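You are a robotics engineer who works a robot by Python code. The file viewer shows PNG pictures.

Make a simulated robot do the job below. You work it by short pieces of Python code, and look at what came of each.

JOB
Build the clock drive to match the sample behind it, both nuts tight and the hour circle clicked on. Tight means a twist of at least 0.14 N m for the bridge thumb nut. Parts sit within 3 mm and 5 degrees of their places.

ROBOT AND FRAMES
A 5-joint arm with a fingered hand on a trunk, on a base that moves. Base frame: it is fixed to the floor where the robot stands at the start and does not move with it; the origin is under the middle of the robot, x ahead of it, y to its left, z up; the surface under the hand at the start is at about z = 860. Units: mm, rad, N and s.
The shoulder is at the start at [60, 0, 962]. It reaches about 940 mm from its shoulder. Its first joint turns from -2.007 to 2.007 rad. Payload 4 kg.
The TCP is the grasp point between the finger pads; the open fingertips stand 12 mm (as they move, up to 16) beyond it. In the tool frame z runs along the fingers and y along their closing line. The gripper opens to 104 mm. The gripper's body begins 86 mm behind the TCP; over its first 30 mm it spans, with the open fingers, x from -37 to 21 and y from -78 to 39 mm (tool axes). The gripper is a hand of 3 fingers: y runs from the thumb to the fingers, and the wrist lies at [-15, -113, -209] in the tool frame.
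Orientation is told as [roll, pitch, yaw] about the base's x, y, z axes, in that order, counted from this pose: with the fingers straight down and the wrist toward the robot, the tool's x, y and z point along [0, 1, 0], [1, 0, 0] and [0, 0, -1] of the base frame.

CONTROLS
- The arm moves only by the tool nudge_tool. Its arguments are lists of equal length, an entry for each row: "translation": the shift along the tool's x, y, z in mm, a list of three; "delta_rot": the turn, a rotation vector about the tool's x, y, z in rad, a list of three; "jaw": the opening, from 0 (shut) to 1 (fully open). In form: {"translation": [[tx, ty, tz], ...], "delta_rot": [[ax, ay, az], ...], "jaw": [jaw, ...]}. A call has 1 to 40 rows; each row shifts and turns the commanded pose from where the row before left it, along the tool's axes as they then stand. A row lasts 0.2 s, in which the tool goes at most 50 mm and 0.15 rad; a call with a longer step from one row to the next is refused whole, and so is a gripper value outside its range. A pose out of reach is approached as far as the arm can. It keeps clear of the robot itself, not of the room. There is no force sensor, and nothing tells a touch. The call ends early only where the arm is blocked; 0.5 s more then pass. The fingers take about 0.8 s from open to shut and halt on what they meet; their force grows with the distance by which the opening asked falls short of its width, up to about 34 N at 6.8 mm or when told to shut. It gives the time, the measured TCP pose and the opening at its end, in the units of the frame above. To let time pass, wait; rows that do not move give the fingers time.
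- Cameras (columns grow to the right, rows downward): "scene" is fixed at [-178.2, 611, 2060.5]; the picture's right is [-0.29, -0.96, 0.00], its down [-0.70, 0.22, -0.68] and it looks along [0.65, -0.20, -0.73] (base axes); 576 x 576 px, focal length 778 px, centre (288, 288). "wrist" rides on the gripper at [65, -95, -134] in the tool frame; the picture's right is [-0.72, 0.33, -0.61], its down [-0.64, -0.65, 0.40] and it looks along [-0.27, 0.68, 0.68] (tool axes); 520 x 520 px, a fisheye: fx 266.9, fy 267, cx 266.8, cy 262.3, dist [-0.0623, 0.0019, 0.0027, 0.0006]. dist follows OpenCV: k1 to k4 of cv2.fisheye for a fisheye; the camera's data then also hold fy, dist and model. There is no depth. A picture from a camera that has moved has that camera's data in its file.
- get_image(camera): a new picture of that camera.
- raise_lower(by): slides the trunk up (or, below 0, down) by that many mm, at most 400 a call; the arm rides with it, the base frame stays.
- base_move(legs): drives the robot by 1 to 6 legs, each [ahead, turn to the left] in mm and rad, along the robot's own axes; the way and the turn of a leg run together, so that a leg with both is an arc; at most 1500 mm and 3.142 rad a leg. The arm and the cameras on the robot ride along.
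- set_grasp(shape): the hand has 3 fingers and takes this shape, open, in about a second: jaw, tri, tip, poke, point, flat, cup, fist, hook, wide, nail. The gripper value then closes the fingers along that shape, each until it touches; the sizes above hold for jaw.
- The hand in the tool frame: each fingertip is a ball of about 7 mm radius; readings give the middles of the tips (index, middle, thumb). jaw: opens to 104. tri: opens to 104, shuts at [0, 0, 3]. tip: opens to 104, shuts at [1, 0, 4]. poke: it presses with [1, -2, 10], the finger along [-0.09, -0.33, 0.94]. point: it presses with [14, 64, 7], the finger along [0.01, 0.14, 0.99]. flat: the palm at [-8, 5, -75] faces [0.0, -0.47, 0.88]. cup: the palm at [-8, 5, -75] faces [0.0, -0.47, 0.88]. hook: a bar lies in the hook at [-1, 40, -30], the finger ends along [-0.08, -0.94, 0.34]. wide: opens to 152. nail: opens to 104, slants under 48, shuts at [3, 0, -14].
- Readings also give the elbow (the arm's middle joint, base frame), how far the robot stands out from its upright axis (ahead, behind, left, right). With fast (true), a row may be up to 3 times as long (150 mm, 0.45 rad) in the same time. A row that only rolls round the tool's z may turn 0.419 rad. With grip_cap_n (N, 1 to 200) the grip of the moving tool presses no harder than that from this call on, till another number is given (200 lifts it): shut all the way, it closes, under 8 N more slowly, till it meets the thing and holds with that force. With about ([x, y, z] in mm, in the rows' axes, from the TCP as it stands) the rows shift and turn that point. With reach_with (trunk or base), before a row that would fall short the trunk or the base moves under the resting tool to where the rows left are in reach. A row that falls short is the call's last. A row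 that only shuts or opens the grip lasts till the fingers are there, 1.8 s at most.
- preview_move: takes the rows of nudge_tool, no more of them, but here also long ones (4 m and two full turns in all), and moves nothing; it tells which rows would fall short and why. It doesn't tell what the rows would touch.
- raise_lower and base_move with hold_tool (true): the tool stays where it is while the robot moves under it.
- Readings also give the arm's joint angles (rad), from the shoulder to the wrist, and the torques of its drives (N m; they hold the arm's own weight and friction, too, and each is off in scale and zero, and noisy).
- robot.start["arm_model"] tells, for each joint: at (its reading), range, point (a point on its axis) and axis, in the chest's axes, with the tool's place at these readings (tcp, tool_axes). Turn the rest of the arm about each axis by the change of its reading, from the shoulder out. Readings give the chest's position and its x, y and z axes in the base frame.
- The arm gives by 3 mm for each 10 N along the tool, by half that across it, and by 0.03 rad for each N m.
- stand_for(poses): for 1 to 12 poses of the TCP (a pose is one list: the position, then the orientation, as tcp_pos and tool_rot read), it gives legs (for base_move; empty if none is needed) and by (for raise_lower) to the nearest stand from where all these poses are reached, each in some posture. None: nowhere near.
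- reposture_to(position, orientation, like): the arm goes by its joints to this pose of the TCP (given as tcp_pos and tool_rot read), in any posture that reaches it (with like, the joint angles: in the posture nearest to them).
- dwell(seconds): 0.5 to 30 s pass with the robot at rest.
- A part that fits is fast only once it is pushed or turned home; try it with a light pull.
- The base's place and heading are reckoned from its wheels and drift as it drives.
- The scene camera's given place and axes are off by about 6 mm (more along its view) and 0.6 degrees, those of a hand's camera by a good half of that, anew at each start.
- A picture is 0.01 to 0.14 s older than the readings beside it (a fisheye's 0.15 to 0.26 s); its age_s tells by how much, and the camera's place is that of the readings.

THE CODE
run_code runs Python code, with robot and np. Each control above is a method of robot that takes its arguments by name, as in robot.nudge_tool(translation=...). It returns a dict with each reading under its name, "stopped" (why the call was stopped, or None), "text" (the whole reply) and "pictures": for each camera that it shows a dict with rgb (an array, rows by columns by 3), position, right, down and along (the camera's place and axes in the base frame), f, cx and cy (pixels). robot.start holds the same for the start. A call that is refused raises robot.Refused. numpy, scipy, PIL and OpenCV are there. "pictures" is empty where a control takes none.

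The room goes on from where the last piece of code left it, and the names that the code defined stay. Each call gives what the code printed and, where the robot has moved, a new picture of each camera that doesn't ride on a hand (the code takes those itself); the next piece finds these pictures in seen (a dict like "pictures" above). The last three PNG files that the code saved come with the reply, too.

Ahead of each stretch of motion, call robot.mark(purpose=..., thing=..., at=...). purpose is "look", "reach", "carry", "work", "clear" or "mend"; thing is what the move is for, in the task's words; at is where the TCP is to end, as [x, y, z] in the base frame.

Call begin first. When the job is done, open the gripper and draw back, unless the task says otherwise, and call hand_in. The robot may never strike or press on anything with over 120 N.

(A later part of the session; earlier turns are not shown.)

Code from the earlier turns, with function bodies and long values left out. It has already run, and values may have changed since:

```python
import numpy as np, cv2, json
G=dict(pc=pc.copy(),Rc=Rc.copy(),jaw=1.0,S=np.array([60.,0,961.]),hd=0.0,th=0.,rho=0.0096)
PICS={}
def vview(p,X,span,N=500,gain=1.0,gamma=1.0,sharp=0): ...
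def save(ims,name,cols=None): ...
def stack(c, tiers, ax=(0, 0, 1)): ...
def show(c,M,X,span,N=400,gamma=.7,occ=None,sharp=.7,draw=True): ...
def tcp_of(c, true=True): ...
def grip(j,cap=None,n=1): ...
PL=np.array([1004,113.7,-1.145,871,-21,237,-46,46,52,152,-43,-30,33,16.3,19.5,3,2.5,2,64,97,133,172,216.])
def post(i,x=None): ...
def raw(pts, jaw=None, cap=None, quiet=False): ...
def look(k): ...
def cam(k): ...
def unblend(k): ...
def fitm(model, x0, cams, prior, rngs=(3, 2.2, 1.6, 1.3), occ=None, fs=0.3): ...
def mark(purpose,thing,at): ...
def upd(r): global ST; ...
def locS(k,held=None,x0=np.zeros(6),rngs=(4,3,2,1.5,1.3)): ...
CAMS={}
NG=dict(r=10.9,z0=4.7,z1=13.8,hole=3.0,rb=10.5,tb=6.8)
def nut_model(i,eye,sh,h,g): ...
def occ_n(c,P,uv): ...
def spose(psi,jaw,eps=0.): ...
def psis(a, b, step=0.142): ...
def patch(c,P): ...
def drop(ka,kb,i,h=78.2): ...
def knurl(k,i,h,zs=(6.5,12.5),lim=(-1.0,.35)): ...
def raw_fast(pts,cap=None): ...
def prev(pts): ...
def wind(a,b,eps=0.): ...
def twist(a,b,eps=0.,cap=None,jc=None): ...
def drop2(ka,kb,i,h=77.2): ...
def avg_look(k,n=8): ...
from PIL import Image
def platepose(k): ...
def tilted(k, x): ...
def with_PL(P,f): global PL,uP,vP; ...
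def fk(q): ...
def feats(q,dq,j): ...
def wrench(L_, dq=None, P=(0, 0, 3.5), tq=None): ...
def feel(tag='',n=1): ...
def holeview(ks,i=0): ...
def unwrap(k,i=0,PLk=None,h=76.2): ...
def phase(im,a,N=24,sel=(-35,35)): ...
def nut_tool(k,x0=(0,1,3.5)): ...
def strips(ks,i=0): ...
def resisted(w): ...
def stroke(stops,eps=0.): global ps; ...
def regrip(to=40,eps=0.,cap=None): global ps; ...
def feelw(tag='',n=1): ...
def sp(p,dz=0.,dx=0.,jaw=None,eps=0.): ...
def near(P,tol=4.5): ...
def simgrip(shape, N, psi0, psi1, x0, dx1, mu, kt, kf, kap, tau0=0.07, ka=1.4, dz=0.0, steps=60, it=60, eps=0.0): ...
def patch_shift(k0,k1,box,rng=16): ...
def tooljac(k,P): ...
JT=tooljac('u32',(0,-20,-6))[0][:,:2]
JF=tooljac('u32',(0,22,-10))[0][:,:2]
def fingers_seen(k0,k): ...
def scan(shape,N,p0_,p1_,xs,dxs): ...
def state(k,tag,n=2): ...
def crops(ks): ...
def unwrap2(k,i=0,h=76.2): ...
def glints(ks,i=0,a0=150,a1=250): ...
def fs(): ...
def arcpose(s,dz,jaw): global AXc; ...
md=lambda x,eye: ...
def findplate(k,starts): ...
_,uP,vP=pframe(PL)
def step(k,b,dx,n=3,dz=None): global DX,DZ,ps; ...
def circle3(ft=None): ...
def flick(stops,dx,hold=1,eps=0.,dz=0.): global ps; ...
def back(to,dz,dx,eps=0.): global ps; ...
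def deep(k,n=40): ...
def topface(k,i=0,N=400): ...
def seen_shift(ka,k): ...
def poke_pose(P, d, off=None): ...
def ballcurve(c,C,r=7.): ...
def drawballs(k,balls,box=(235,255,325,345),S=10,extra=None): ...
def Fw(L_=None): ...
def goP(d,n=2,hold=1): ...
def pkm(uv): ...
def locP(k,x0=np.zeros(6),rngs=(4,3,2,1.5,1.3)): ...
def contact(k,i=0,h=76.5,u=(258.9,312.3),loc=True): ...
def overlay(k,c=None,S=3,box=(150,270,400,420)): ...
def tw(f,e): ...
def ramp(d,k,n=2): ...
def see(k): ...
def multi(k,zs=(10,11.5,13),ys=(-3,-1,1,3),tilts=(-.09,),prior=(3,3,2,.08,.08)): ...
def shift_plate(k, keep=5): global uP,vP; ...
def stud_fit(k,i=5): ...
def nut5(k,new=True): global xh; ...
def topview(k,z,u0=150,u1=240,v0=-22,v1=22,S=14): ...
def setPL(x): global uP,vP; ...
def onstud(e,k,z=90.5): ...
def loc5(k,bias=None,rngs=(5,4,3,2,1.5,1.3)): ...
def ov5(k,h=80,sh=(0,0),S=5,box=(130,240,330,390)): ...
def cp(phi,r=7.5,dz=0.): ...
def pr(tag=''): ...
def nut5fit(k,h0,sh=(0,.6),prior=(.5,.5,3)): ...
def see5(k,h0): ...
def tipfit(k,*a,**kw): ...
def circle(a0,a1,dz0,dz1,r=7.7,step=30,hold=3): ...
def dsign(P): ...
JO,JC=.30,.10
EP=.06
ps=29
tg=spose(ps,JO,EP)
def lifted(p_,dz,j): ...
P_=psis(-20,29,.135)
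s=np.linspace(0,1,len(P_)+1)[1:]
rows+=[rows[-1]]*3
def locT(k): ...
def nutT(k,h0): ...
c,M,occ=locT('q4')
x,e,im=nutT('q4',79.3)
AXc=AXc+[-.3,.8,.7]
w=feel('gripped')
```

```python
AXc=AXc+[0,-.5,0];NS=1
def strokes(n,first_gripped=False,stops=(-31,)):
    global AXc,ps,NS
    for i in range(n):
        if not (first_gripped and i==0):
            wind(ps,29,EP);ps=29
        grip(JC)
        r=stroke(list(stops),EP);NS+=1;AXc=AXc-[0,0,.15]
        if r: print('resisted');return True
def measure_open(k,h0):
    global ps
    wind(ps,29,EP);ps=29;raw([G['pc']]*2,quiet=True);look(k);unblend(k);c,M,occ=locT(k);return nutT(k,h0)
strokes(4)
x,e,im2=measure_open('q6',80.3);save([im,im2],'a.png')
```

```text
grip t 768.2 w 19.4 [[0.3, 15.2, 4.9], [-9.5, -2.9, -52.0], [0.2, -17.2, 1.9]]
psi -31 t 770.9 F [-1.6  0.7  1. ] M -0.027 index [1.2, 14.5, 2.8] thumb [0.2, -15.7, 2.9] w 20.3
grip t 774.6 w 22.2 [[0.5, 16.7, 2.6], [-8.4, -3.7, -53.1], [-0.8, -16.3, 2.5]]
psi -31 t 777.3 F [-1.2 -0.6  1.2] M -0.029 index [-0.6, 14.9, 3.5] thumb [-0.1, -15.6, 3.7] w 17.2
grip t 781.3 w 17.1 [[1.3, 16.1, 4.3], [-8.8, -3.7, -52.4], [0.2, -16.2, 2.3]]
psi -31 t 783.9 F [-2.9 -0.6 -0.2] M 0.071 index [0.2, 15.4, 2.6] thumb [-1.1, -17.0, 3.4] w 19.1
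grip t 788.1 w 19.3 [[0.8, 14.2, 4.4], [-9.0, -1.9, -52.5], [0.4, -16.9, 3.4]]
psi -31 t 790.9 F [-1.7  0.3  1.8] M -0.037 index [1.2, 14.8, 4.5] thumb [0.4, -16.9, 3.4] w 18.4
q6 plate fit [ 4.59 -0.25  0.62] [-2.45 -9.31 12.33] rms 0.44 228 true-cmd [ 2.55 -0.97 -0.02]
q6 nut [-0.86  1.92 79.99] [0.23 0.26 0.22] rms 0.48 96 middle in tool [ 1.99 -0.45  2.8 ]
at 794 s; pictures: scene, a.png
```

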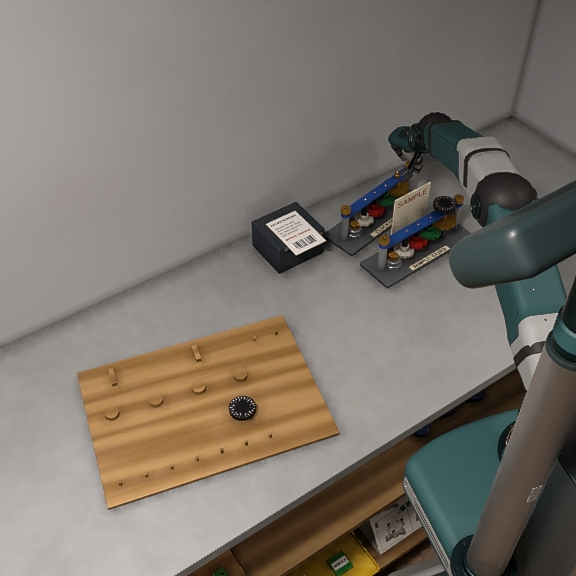

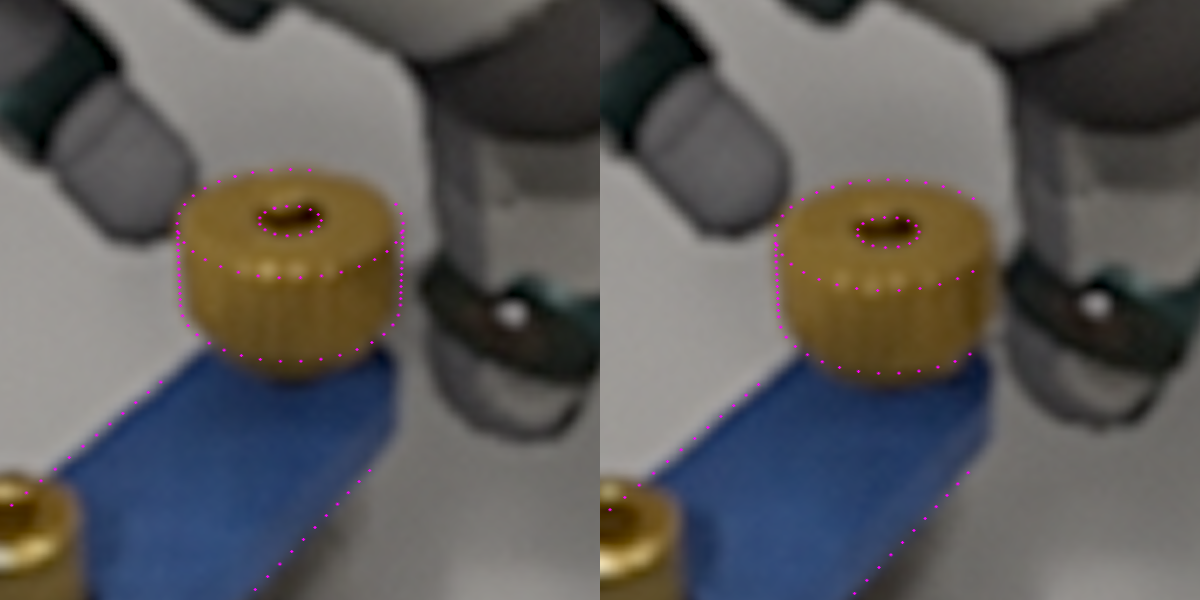

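```python
CX=[1.0,-1.6];CY=[-.5,.5]
raw([spose(29,JO-.03,EP)],quiet=True)
strokes(7,True)
x,e,im3=measure_open('q7',78.9);save([im,im3],'a.png')
```

```text
grip t 795.8 w 18.0 [[1.1, 15.0, 4.3], [-8.3, -4.9, -51.6], [-0.3, -15.7, 3.3]]
psi -31 t 798.4 F [-3.1 -1.5 -0.1] M 0.118 index [-0.2, 13.8, 3.8] thumb [0.2, -16.8, 3.1] w 16.3
grip t 802.3 w 19.4 [[-0.3, 14.4, 4.0], [-9.0, -3.7, -53.4], [0.6, -17.2, 2.9]]
psi -31 t 805.1 F [ 0.7 -1.8  2.1] M 0.052 index [1.1, 13.8, 3.5] thumb [0.6, -17.2, 2.9] w 19.4
grip t 809.1 w 18.3 [[1.3, 15.1, 2.9], [-8.0, -3.2, -52.4], [0.1, -17.1, 2.5]]
psi -31 t 811.8 F [-1.6  1.   1.4] M -0.054 index [1.3, 15.1, 2.9] thumb [-0.7, -17.7, 2.5] w 16.2
grip t 815.7 w 16.5 [[0.6, 14.2, 4.0], [-8.7, -3.1, -51.6], [-0.5, -16.4, 3.9]]
psi -31 t 818.4 F [-1.8  0.6  0.9] M -0.012 index [-0.1, 14.8, 5.3] thumb [0.3, -18.1, 2.9] w 13.5
grip t 822.1 w 19.8 [[0.8, 15.5, 2.8], [-8.9, -3.6, -49.6], [-0.2, -16.2, 3.1]]
psi -31 t 824.8 F [-0.  -2.8  0.5] M 0.035 index [1.3, 13.1, 3.0] thumb [0.3, -18.5, 3.4] w 18.9
grip t 828.7 w 18.2 [[1.0, 15.4, 3.7], [-9.3, -4.3, -53.3], [0.0, -16.6, 3.2]]
psi -31 t 831.4 F [-1.5 -0.9  1.7] M 0.047 index [0.4, 13.7, 3.9] thumb [-0.3, -17.3, 2.9] w 18.2
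grip t 835.5 w 19.9 [[0.6, 14.6, 3.0], [-9.2, -3.4, -52.9], [0.1, -15.9, 1.0]]
psi -31 t 838.1 F [-2.4 -2.6 -0.2] M 0.097 index [0.1, 14.6, 2.7] thumb [-0.4, -16.8, 4.4] w 18.8
q7 plate fit [ 5.89 -1.41  1.29] [ 1.62 -3.86 10.25] rms 0.46 234 true-cmd [ 2.48 -3.11 -0.07]
q7 nut [-0.53  1.19 78.87] [0.17 0.17 0.15] rms 0.43 100 middle in tool [2.08 0.34 2.83]
at 841 s; pictures: scene, a.png
```

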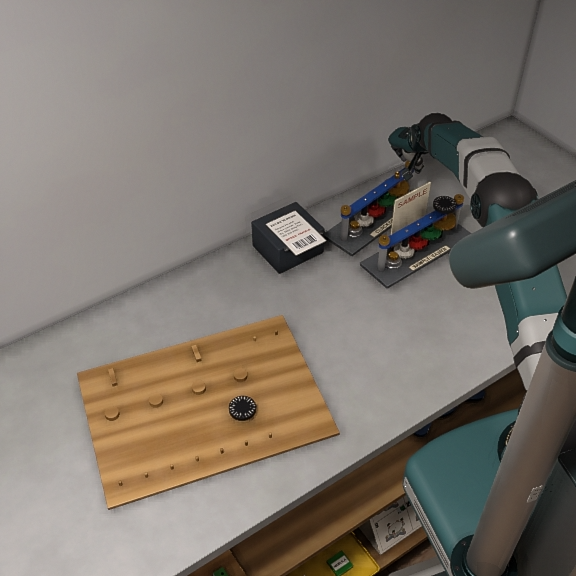

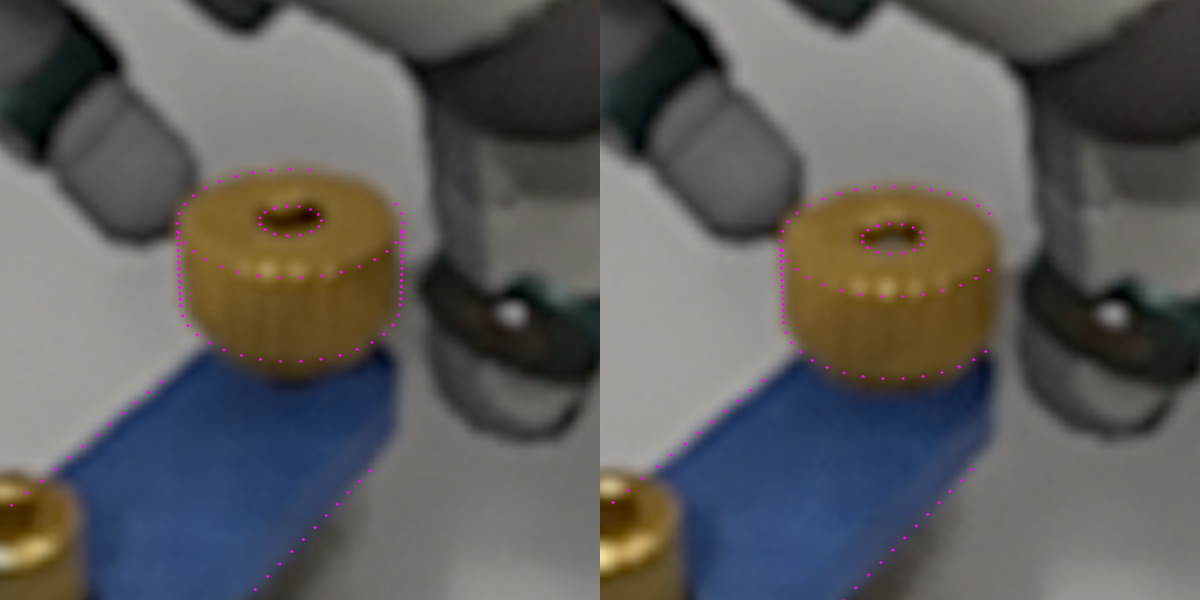

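```python
AXc=AXc+[-.2,.8,0];CX=[1.0,-2.6]
raw([spose(29,JO-.03,EP)],quiet=True)
strokes(8,True)
x,e,im4=measure_open('q8',77.6);save([im3,im4],'a.png')
```

```text
grip t 842.7 w 21.6 [[-0.5, 16.1, 2.7], [-8.6, -4.1, -52.3], [-0.5, -15.6, 3.0]]
psi -31 t 845.3 F [-1.8 -3.2  0.4] M 0.065 index [0.4, 14.5, 2.7] thumb [-0.6, -16.5, 3.6] w 21.2
grip t 848.9 w 21.7 [[1.0, 15.8, 4.1], [-8.0, -4.8, -48.8], [-0.1, -16.8, 1.9]]
psi -31 t 851.6 F [ 0.5 -0.6  0.9] M 0.009 index [0.3, 14.6, 3.3] thumb [0.5, -16.5, 3.1] w 20.3
grip t 855.4 w 15.4 [[-0.3, 13.3, 4.8], [-9.2, -2.9, -52.7], [0.4, -17.3, 3.0]]
psi -31 t 858.0 F [-1.6 -0.3  0.5] M -0.010 index [-0.3, 13.3, 4.8] thumb [-0.5, -18.2, 3.1] w 16.7
grip t 861.8 w 16.8 [[0.3, 15.0, 4.5], [-7.5, -4.7, -53.6], [0.4, -15.8, 3.3]]
psi -31 t 864.5 F [ 1.3 -1.5  0.2] M 0.063 index [0.6, 13.4, 3.8] thumb [-0.1, -16.4, 3.1] w 18.6
grip t 868.6 w 20.4 [[0.8, 15.1, 4.0], [-9.0, -4.5, -52.6], [0.0, -16.5, 2.2]]
psi -31 t 871.2 F [ 0.5 -0.9  1.2] M 0.012 index [1.3, 13.9, 3.6] thumb [0.6, -16.9, 2.2] w 18.2
grip t 875.2 w 21.3 [[1.4, 15.4, 2.0], [-8.4, -3.2, -52.6], [-0.5, -17.2, 1.6]]
psi -31 t 877.9 F [-0.7 -2.4 -0.4] M 0.076 index [-0.2, 14.5, 3.2] thumb [0.6, -18.3, 2.6] w 20.2
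grip t 881.9 w 17.7 [[-0.4, 13.8, 4.4], [-9.2, -3.4, -51.7], [0.7, -17.4, 2.8]]
psi -31 t 885.3 F [-0.5  0.2  2.3] M 0.039 index [0.0, 14.9, 4.4] thumb [1.3, -16.3, 3.2] w 18.5
grip t 889.8 w 19.3 [[1.2, 15.1, 4.4], [-7.5, -3.2, -52.6], [-0.1, -16.3, 3.3]]
psi -31 t 892.4 F [ 0.  -2.6 -0.3] M -0.024 index [1.2, 15.1, 4.4] thumb [1.7, -17.0, 2.9] w 18.0
q8 plate fit [ 5.24 -0.06  1.8 ] [ -0.74 -10.17  12.83] rms 0.44 231 true-cmd [ 3.2  -1.42  0.34]
q8 nut [-0.76  1.71 77.96] [0.14 0.14 0.14] rms 0.36 92 middle in tool [ 0.65 -0.98  3.55]
at 895 s; pictures: scene, a.png
```

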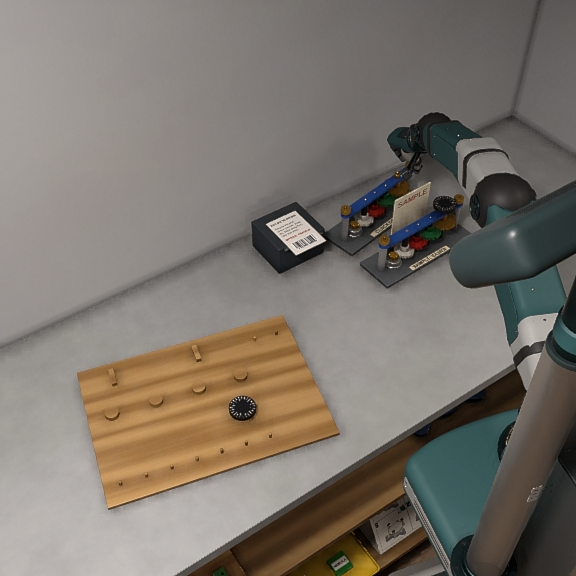

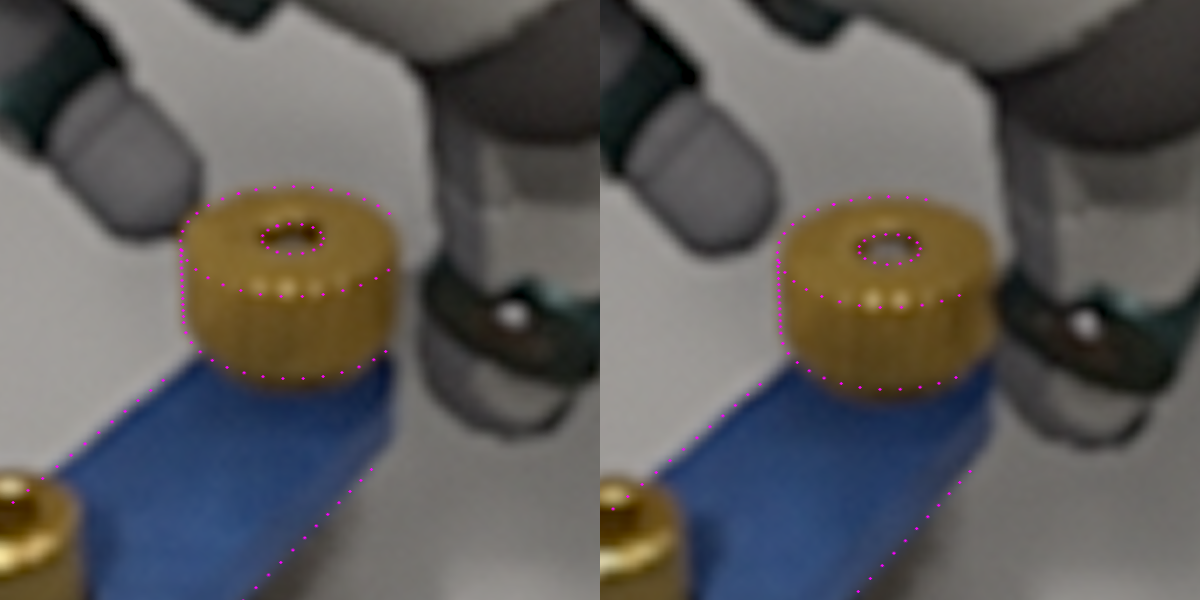

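```python
def phase(k,x=None,h0=77.5,a0=185,a1=255,occ=None):
    c=CAMS[k]
    if x is None: x,sd,rms,n=fitm(lambda x,eye:stack(post(5)+[x[0],x[1],x[2]],[(NG['r'],NG['z0'],NG['z1'],'tbs',NG['hole'])]),[-.6,1.5,h0],[c],[1,1,.5],occ=occ or occ_n,rngs=(3,2,1.5,1.3))
    P=post(5)+x;ad=np.linspace(a0,a1,141);a=PL[2]+np.radians(ad);z=np.linspace(14.2,12.6,8);A,Z=np.meshgrid(a,z)
    g=patch(c,P+np.c_[10.6*np.cos(A.ravel()),10.6*np.sin(A.ravel()),Z.ravel()]).reshape(8,141,3).sum(2).mean(0)
    g=(g-np.polyval(np.polyfit(ad,g,3),ad))*np.hanning(141);F=(g*np.exp(2j*np.pi*ad/15)).sum()
    return round((np.degrees(np.angle(F))/24)%15,1),round(abs(F)/70,1)
print([(k,phase(k,h0=h)) for k,h in (('q4',81),('q6',80),('q7',78.9),('q8',78))])
AXc=AXc+[-.5,0,0];LP=phase('q8',h0=78)[0]
def checked(k,end):
    global ps,NS,AXc,LP
    grip(JC);stroke([end],EP);NS+=1
    x,e,im=measure_open(k,77.4);p,amp=phase(k);print('   stroke %.1f  phase %.1f amp %.1f  clockwise by %.1f (mod 15), expected %.1f'%(29-end,p,amp,(LP-p)%15,(29-end)%15));d=(LP-p)%15;LP=p;return d,im
d,im5=checked('q9',-23.5);AXc=AXc-[0,0,.12];save([im4,im5],'a.png')
```

```text
[('q4', (np.float64(6.5), np.float64(6.9))), ('q6', (np.float64(7.5), np.float64(3.9))), ('q7', (np.float64(14.0), np.float64(7.5))), ('q8', (np.float64(6.7), np.float64(8.5)))]
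grip t 896.7 w 17.6 [[0.7, 14.6, 3.5], [-8.8, -3.9, -53.0], [-0.1, -17.0, 2.4]]
psi -23 t 898.9 F [ 0.4 -3.   1.3] M 0.012 index [0.7, 14.6, 3.5] thumb [1.1, -16.1, 3.0] w 17.2
q9 plate fit [ 5.71 -0.45  0.73] [-1.58 -6.5  13.95] rms 0.45 228 true-cmd [ 3.12 -1.75  0.14]
q9 nut [-0.75  1.76 77.7 ] [0.2  0.22 0.19] rms 0.46 95 middle in tool [ 0.85 -0.33  3.56]
   stroke 52.5  phase 2.5 amp 6.8  clockwise by 4.2 (mod 15), expected 7.5
at 902 s; pictures: scene, a.png
```

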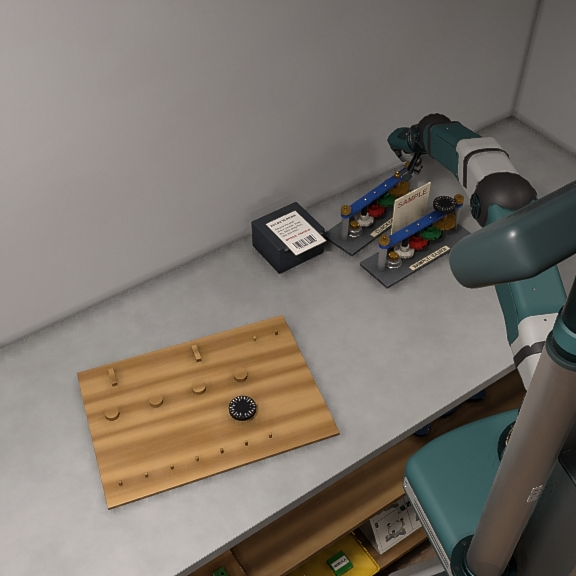

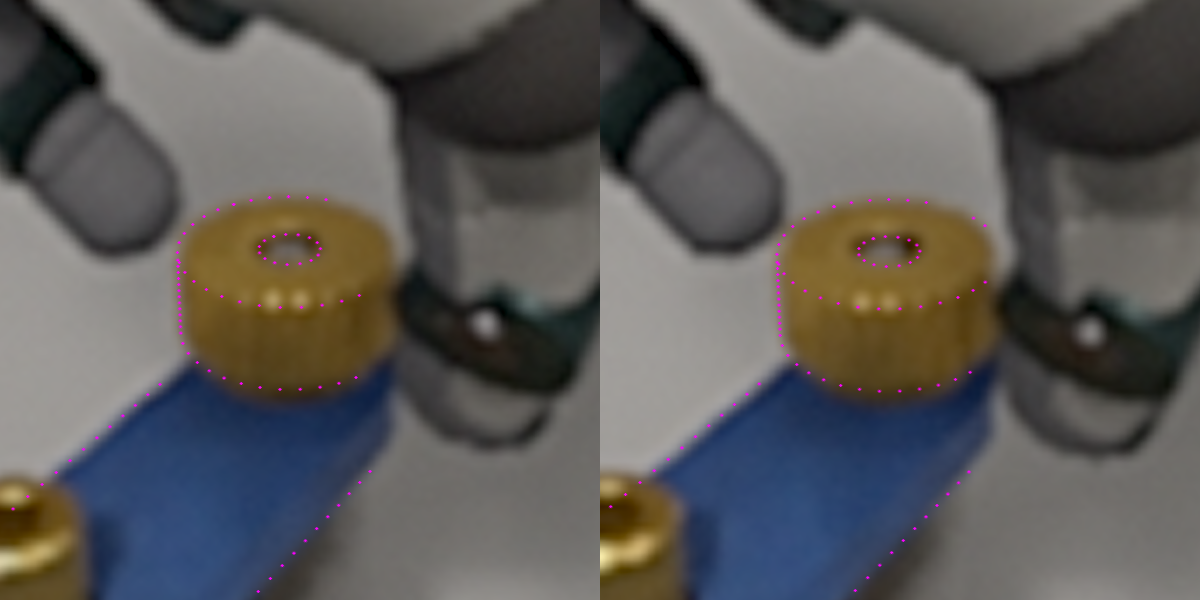

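```python
ims=[]
for k in ('q10','q11','q12','q13'):
    d,im_=checked(k,-27);ims.append(im_);AXc=AXc-[0,0,.1]
    if abs(d-7.7)>3.2: break
save(ims[-3:],'a.png')
```

```text
grip t 903.0 w 17.5 [[0.9, 14.2, 3.7], [-9.0, -2.6, -53.2], [0.3, -16.3, 2.4]]
psi -27 t 905.5 F [1.6 1.9 3.4] M -0.005 index [0.9, 14.2, 3.7] thumb [1.0, -17.2, 2.2] w 18.2
q10 plate fit [ 1.74 -0.76 -3.16] [ -6.    -2.3  -19.07] rms 0.57 222 true-cmd [ 2.33 -1.16 -0.26]
q10 nut [-0.81  2.06 77.03] [0.2  0.22 0.16] rms 0.44 91 middle in tool [0.47 0.17 3.95]
   stroke 56.0  phase 11.6 amp 11.4  clockwise by 5.9 (mod 15), expected 11.0
grip t 909.2 w 18.3 [[-0.3, 17.4, 4.1], [-8.0, -4.2, -47.7], [-0.1, -17.1, 3.5]]
psi -27 t 911.7 F [ 2.8 -1.7  0.9] M -0.014 index [0.9, 15.7, 4.9] thumb [1.5, -17.5, 3.2] w 18.3
q11 plate fit [ 5.45 -0.94  0.17] [ -2.   -11.2   14.92] rms 0.48 229 true-cmd [ 1.75 -2.09  0.79]
q11 nut [-0.68  1.8  77.47] [0.22 0.22 0.2 ] rms 0.43 101 middle in tool [1.06 1.13 4.27]
   stroke 56.0  phase 9.1 amp 5.6  clockwise by 2.5 (mod 15), expected 11.0
at 915 s; pictures: scene, a.png
```

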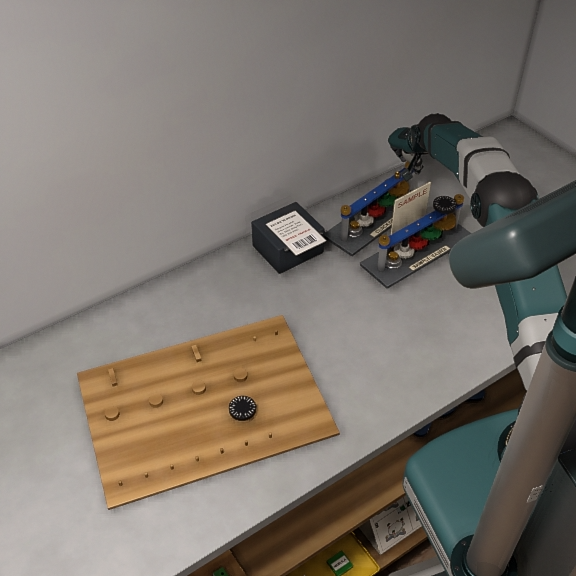

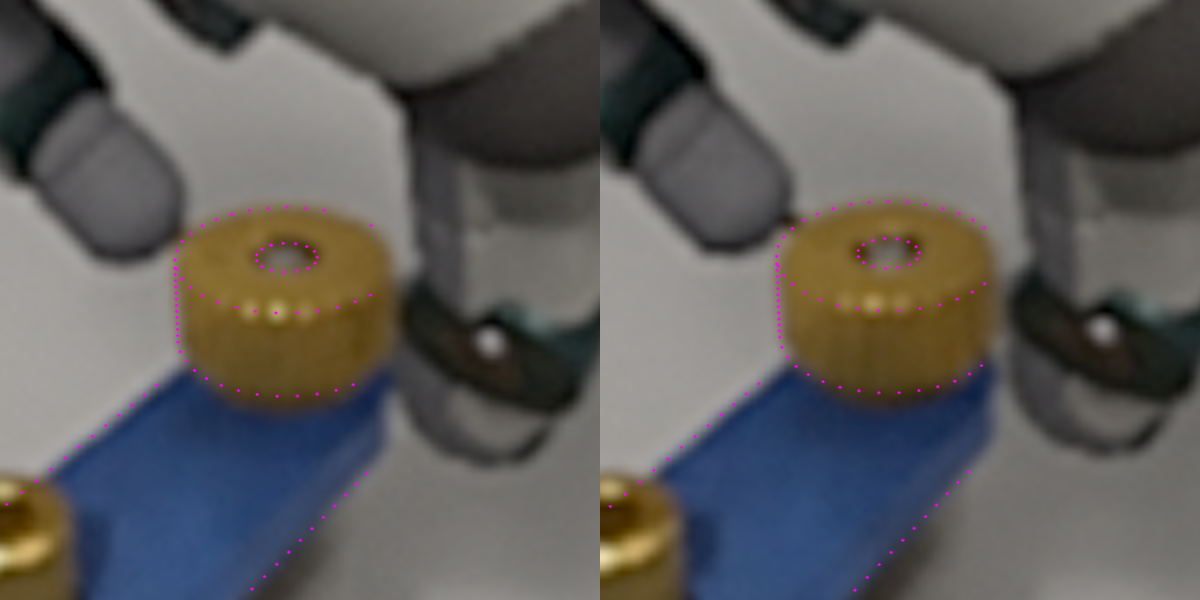

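```python
CX=[1.0,-1.5]
ims=[]
for k in ('q12','q13'):
    d,im_=checked(k,-28);ims.append(im_);AXc=AXc-[0,0,.08]
    if d<2 or d>13: break
save(ims[-3:],'a.png')
```

```text
grip t 915.9 w 19.7 [[1.7, 15.7, 4.0], [-8.8, -3.9, -52.4], [0.5, -15.9, 1.8]]
psi -28 t 918.4 F [ 0.6 -1.1  1.2] M -0.035 index [1.7, 15.7, 4.0] thumb [-0.4, -15.7, 3.0] w 19.6
q12 plate fit [ 4.76  0.47 -0.86] [ 2.13 -7.48 13.95] rms 0.45 237 true-cmd [ 1.18 -1.42  0.75]
q12 nut [-0.52  1.54 77.26] [0.21 0.17 0.18] rms 0.40 97 middle in tool [0.06 1.52 4.83]
   stroke 57.0  phase 10.8 amp 7.7  clockwise by 13.3 (mod 15), expected 12.0
at 922 s; pictures: scene, a.png
```

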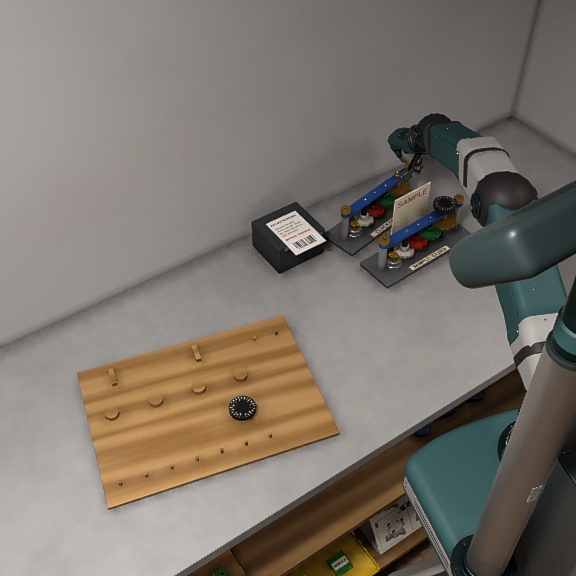

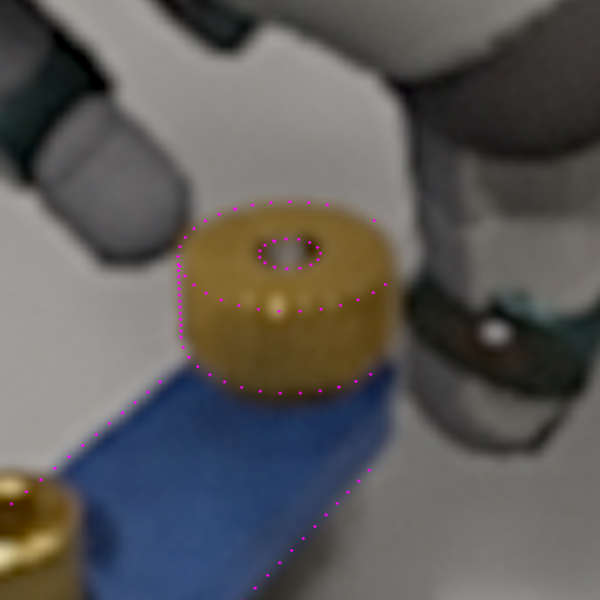

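```python
AXc=AXc-[0,0,.4]
d,im_=checked('q13',-24);save([ims[-1],im_],'a.png')
```

```text
grip t 923.2 w 18.0 [[-0.2, 15.9, 4.0], [-7.9, -3.3, -52.7], [0.6, -15.6, 1.7]]
psi -24 t 925.4 F [2.7 1.8 0.5] M -0.013 index [1.0, 16.7, 4.4] thumb [-0.3, -16.1, 1.7] w 18.0
q13 plate fit [ 5.71 -0.81  0.78] [ 1.38 -6.93 12.16] rms 0.46 231 true-cmd [ 1.75 -0.68 -0.7 ]
q13 nut [-0.55  1.4  77.12] [0.22 0.19 0.19] rms 0.43 91 middle in tool [-1.28  0.76  3.43]
   stroke 53.0  phase 11.1 amp 9.1  clockwise by 14.7 (mod 15), expected 8.0
at 928 s; pictures: scene, a.png
```

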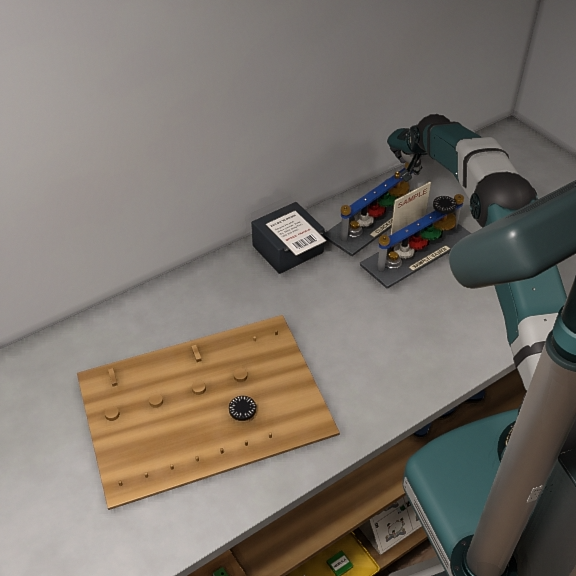

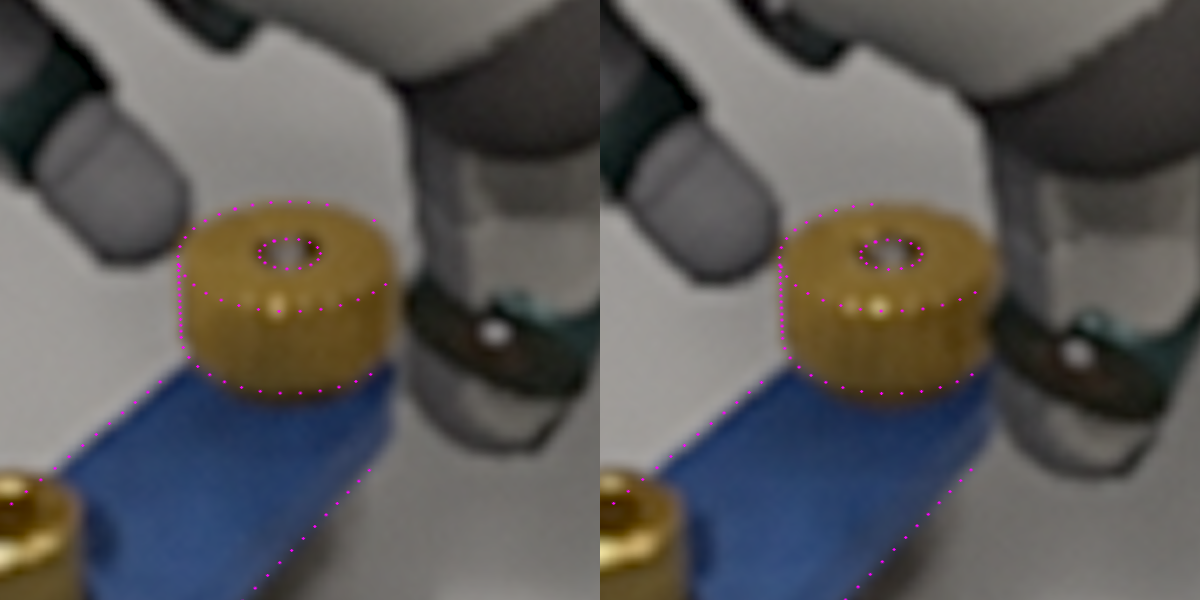

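```python
def nutcrop(k,h0,span=16,N=320):
    c=CAMS[k];x,sd,rms,n=fitm(lambda x,eye:stack(post(5)+[x[0],x[1],x[2]],[(NG['r'],NG['z0'],NG['z1'],'tbs',NG['hole'])]),[-.6,1.5,h0],[c],[1,1,.3],occ=occ_n,rngs=(3,2,1.5,1.3))
    return vview(c,post(5)+x+[0,0,13.8],span,N,gamma=.8,sharp=.5)['rgb'].copy(),vview(c,post(5)+x+[0,0,0],40,N,gamma=.6,sharp=.7)['rgb'].copy()
K=[('q7',78.9),('q8',78),('q9',77.7),('q10',77.3),('q11',77.4),('q12',77.3),('q13',77.1)]
C=[nutcrop(k,h,N=260) for k,h in K]
Image.fromarray(np.vstack([np.hstack([c[0] for c in C]),np.hstack([c[1] for c in C])])).save('a.png')
# offset of the bridge's end under the nut, relative to the nut (mm in the picture)
ref=C[-1][1].astype(np.float32)
for (k,h),c in zip(K,C):
    A=c[1].astype(np.float32);f=lambda I:cv2.resize(I,None,fx=3,fy=3,interpolation=cv2.INTER_CUBIC)
    out=[]
    for y0,y1,x0,x1 in ((125,215,150,205),(20,75,70,190),(130,220,10,80)):
        S=cv2.matchTemplate(f(A[y0-12:y1+12,max(x0-8,0):x1+8]),f(ref[y0:y1,x0:x1]),cv2.TM_CCOEFF_NORMED);j,i=np.unravel_index(S.argmax(),S.shape);out.append((round((i/3-8)*40/260,2),round((j/3-12)*40/260,2)))
    print(k,out)
```

```text
q7 [(np.float64(-0.51), np.float64(1.33)), (np.float64(0.15), np.float64(-0.05)), (np.float64(0.97), np.float64(0.62))]
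q8 [(np.float64(0.51), np.float64(-0.1)), (np.float64(0.0), np.float64(-0.05)), (np.float64(0.41), np.float64(0.36))]
q9 [(np.float64(-0.56), np.float64(0.82)), (np.float64(-0.05), np.float64(-0.21)), (np.float64(0.41), np.float64(0.15))]
q10 [(np.float64(-1.23), np.float64(0.87)), (np.float64(-0.15), np.float64(-0.15)), (np.float64(-0.05), np.float64(-0.26))]
q11 [(np.float64(-0.51), np.float64(0.72)), (np.float64(0.26), np.float64(-0.15)), (np.float64(0.41), np.float64(0.05))]
q12 [(np.float64(-0.26), np.float64(0.46)), (np.float64(0.1), np.float64(-0.21)), (np.float64(0.15), np.float64(0.0))]
q13 [(np.float64(0.0), np.float64(0.0)), (np.float64(0.0), np.float64(0.0)), (np.float64(0.0), np.float64(0.0))]
at 928 s; pictures: a.png
```

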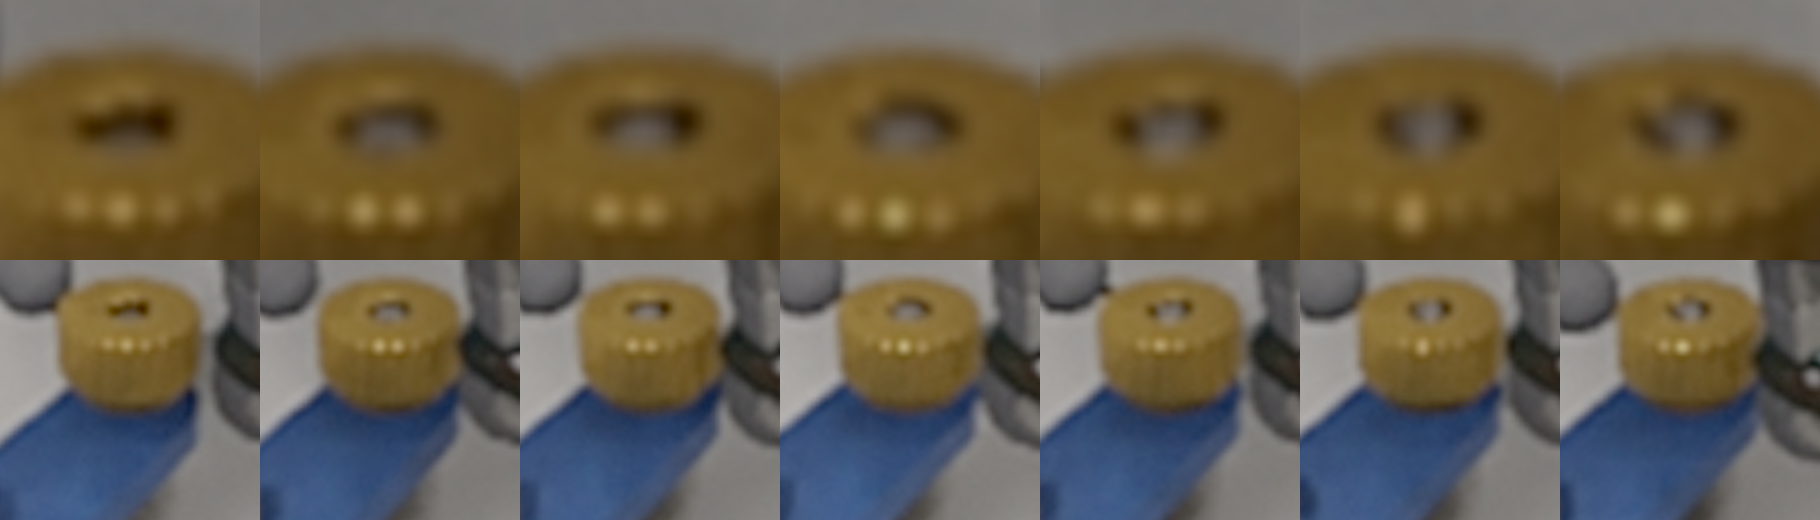

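```python
CX=[.2,-.7]
raw([spose(29,JO-.03,EP)],quiet=True)
grip(JC);raw([G['pc']],quiet=True);feel('gripped',1);look('q14a')
stroke([6],EP);feel('held',2);look('q14b');NS+=1
x,e,im_=measure_open('q14',77.1);p,amp=phase('q14');print('phase',p,amp,'clockwise by %.1f'%((LP-p)%15));LP=p
for k in ('q14a','q14b'): unblend(k);locT(k)
print(phase('q14a',h0=77.1),phase('q14b',h0=77.1))
glints5=lambda ks:Image.fromarray(np.hstack([nutcrop(k,77.1,26,400)[0] for k in ks])).save('a.png')
glints5(['q13','q14a','q14b','q14'])
```

```text
grip t 930.0 w 16.0 [[1.2, 16.0, 3.6], [-8.7, -3.6, -52.8], [0.8, -15.3, 2.6]]
gripped t 930.4 F [ 0.2  1.3 -0.2] M -0.048 index [1.2, 16.0, 3.6] thumb [0.8, -15.3, 2.6] w 16.2
psi 6 t 932.0 F [3.3 1.2 1.4] M 0.077 index [1.2, 16.0, 3.6] thumb [0.3, -15.7, 2.9] w 15.7
held t 932.0 F [3.3 1.2 1.4] M 0.077 index [1.2, 16.0, 3.6] thumb [0.3, -15.7, 2.9] w 15.7
held t 932.2 F [3.4 1.  1.4] M 0.039 index [1.2, 16.0, 3.6] thumb [1.1, -16.0, 3.1] w 15.7
q14 plate fit [ 5.32 -0.28  1.03] [-0.82 -9.32 13.42] rms 0.45 234 true-cmd [ 2.12 -1.87  0.41]
q14 nut [-0.76  1.87 77.12] [0.2  0.19 0.18] rms 0.43 101 middle in tool [1.45 1.07 3.42]
phase 8.8 7.8 clockwise by 2.3
q14a plate fit [5.55 0.93 1.73] [-1.94 -9.38 14.55] rms 0.44 228 true-cmd [ 1.96 -0.45 -1.09]
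q14b plate fit [4.27 0.85 1.65] [-2.01 -8.21  6.58] rms 0.46 195 true-cmd [ 1.9  -0.07  0.82]
(np.float64(13.1), np.float64(12.3)) (np.float64(7.6), np.float64(1.9))
at 935 s; pictures: scene, a.png
```

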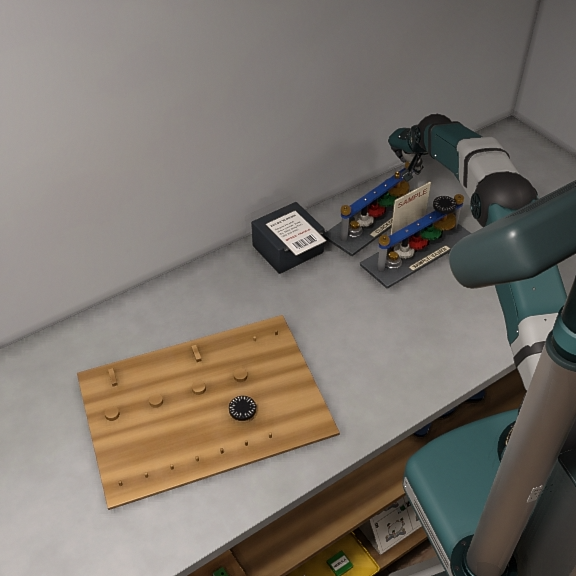

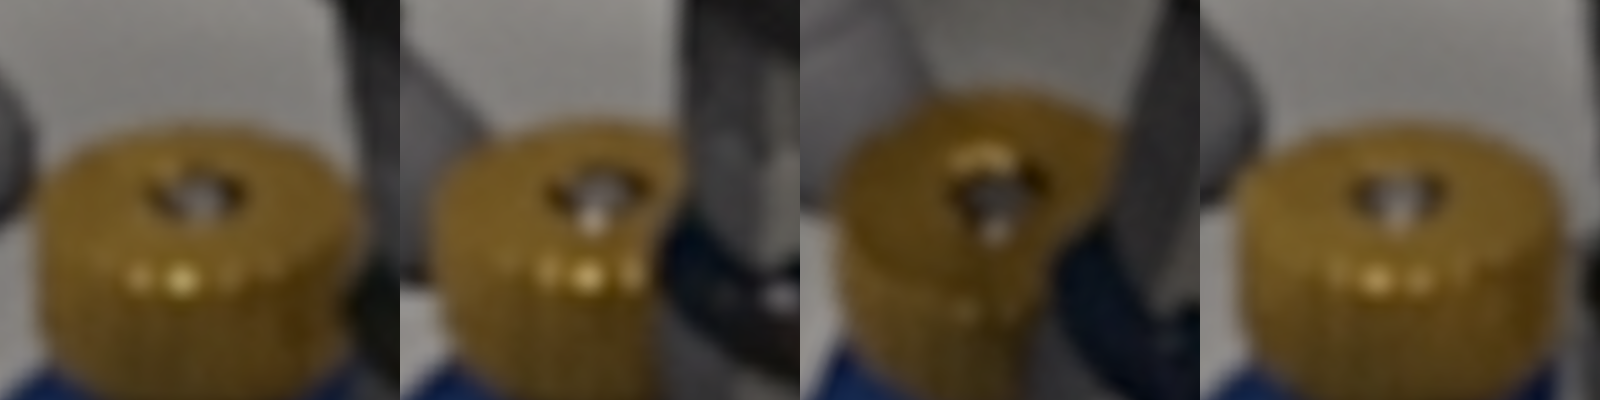

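```python
CX=[.9,-.7]
raw([spose(29,JO-.03,EP)],quiet=True)
grip(JC);raw([G['pc']],quiet=True);feel('gripped',1);look('q15a')
for k,p_ in (('q15b',21),('q15c',13)):
    raw([spose((ps+p_)/2,JC,EP)]+[spose(p_,JC,EP)]*3,quiet=True);ps=p_;feel('psi %d'%p_);look(k)
ks=('q15a','q15b','q15c')
for k in ks: unblend(k);locT(k)
print([phase(k,h0=77.1,a0=175,a1=245) for k in ('q14',)+ks])
def strip5(ks,h0=77.1,a0=165,a1=265,occ=None):
    ims=[]
    for k in ks:
        c=CAMS[k];x,sd,rms,n=fitm(lambda x,eye:stack(post(5)+[x[0],x[1],x[2]],[(NG['r'],NG['z0'],NG['z1'],'tbs',NG['hole'])]),[-.6,1.5,h0],[c],[1,1,.3],occ=occ or occ_n,rngs=(3,2,1.5,1.3));P=post(5)+x
        a=PL[2]+np.radians(np.linspace(a0,a1,201));z=np.linspace(15.3,4.2,40);A,Z=np.meshgrid(a,z)
        g=patch(c,P+np.c_[10.7*np.cos(A.ravel()),10.7*np.sin(A.ravel()),Z.ravel()]).reshape(40,201,3).sum(2);g=g-cv2.GaussianBlur(g,(0,0),8)
        r=cv2.resize(np.clip(128+g*5,0,255).astype(np.uint8),(1005,130));cv2.putText(r,k,(5,25),0,.8,255,2);ims.append(r)
    Image.fromarray(np.vstack(ims)).save('b.png')
strip5(('q12','q13','q14')+ks)
```

```text
grip t 936.6 w 17.3 [[-0.1, 16.8, 3.6], [-7.8, -4.3, -52.3], [0.2, -15.0, 2.0]]
gripped t 937.1 F [-0.2  2.6 -0.3] M -0.031 index [-0.1, 16.8, 3.6] thumb [0.2, -15.0, 2.0] w 17.4
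psi 21 t 938.2 F [-0.3  2.  -1. ] M -0.088 index [1.9, 16.1, 3.7] thumb [0.2, -15.0, 2.0] w 17.3
psi 13 t 939.2 F [ 0.   2.  -1.5] M -0.027 index [-0.6, 16.1, 3.2] thumb [0.6, -15.9, 1.7] w 18.6
q15a plate fit [5.69 0.45 1.09] [ 0.65 -7.05 15.16] rms 0.44 220 true-cmd [ 2.39 -1.04  0.02]
q15b plate fit [5.7  0.3  0.35] [-2.97 -7.86 12.61] rms 0.45 207 true-cmd [ 2.39 -0.22 -0.4 ]
q15c plate fit [ 6.43  1.62 -0.3 ] [ -4.71 -13.42  14.43] rms 0.49 192 true-cmd [ 2.35  0.42 -1.43]
[(np.float64(8.8), np.float64(9.1)), (np.float64(7.4), np.float64(5.4)), (np.float64(4.4), np.float64(5.8)), (np.float64(10.4), np.float64(5.0))]
at 939 s; pictures: scene, b.png
```

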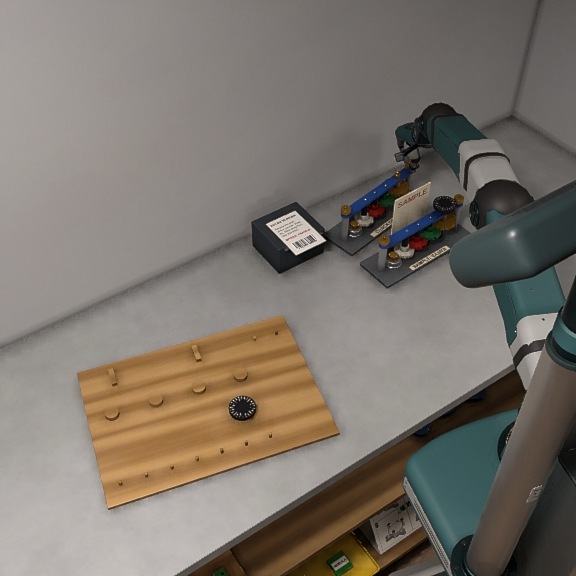

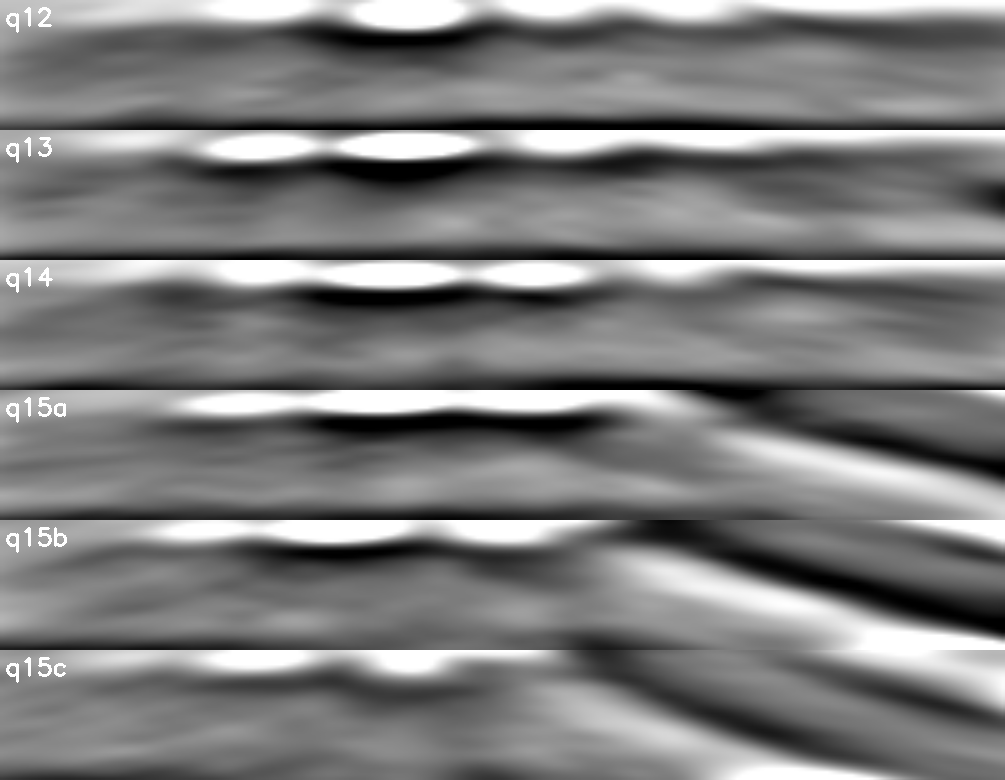

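```python
CX=[.9,-1.0]
def thumb(k,ref='q5'):
    a,sa=patch_shift(ref,k,(250,324,272,346));n_,sn=patch_shift(ref,k,(252,299,274,318),9);print('   ',k,'thumb bend',np.linalg.solve(JT,a).round(1),'nut shift',np.linalg.solve(JF,n_).round(1),round(sa,2),round(sn,2))
def endlook(k):
    raw([G['pc']],quiet=True);feel('   held');look(k);thumb(k)
stroke([-31],EP);NS+=1;endlook('r0')
for k in ('r1','r2'):
    AXc=AXc-[0,0,.1];wind(ps,29,EP);ps=29;grip(JC);stroke([-31],EP);NS+=1;endlook(k)
x,e,im_=measure_open('q16',76.8);print(phase('q16',h0=76.8));save([im_]+[cv2.resize((255*(PICS[k]['rgb'][280:370,220:310]/255.)**.6).astype(np.uint8),(600,600),interpolation=cv2.INTER_CUBIC) for k in ('r0','r2')],'a.png')
```

```text
psi -31 t 941.2 F [2.4 2.4 2.9] M 0.112 index [1.5, 16.5, 4.3] thumb [1.0, -16.5, 3.2] w 17.2
   held t 941.4 F [2.5 2.8 3. ] M 0.031 index [1.5, 16.5, 4.3] thumb [1.0, -16.5, 3.2] w 17.1
    r0 thumb bend [0.9 0.2] nut shift [-1.5 -0.1] 0.99 0.83
grip t 945.4 w 19.5 [[0.6, 16.7, 2.6], [-8.8, -4.0, -53.3], [0.5, -16.6, 3.2]]
psi -31 t 948.1 F [1.1 2.1 1.4] M -0.006 index [0.6, 16.7, 2.6] thumb [1.1, -15.9, 2.3] w 20.7
   held t 948.5 F [0.4 1.1 0.6] M -0.008 index [0.6, 16.7, 2.6] thumb [1.1, -15.9, 2.3] w 20.7
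    r1 thumb bend [0.8 0. ] nut shift [-1.5  0.1] 0.99 0.79
grip t 952.0 w 19.3 [[0.3, 18.8, 4.2], [-8.8, -4.1, -47.1], [-0.3, -16.0, 2.9]]
psi -31 t 954.7 F [ 0.8 -0.   1.8] M 0.022 index [1.0, 16.0, 3.4] thumb [-0.3, -16.0, 2.9] w 17.5
   held t 955.2 F [0.4 0.4 0.3] M -0.016 index [-0.5, 15.2, 3.9] thumb [-0.3, -16.0, 2.9] w 17.5
    r2 thumb bend [0.1 0.3] nut shift [-1.9 -0.5] 1.0 0.84
q16 plate fit [ 1.75 -0.12 -3.02] [ -7.66  -5.47 -18.13] rms 0.55 212 true-cmd [ 2.82  0.5  -0.71]
q16 nut [-1.03  2.43 76.43] [0.19 0.19 0.19] rms 0.46 86 middle in tool [-0.68 -0.82  3.6 ]
(np.float64(6.8), np.float64(7.4))
at 958 s; pictures: scene, a.png
```

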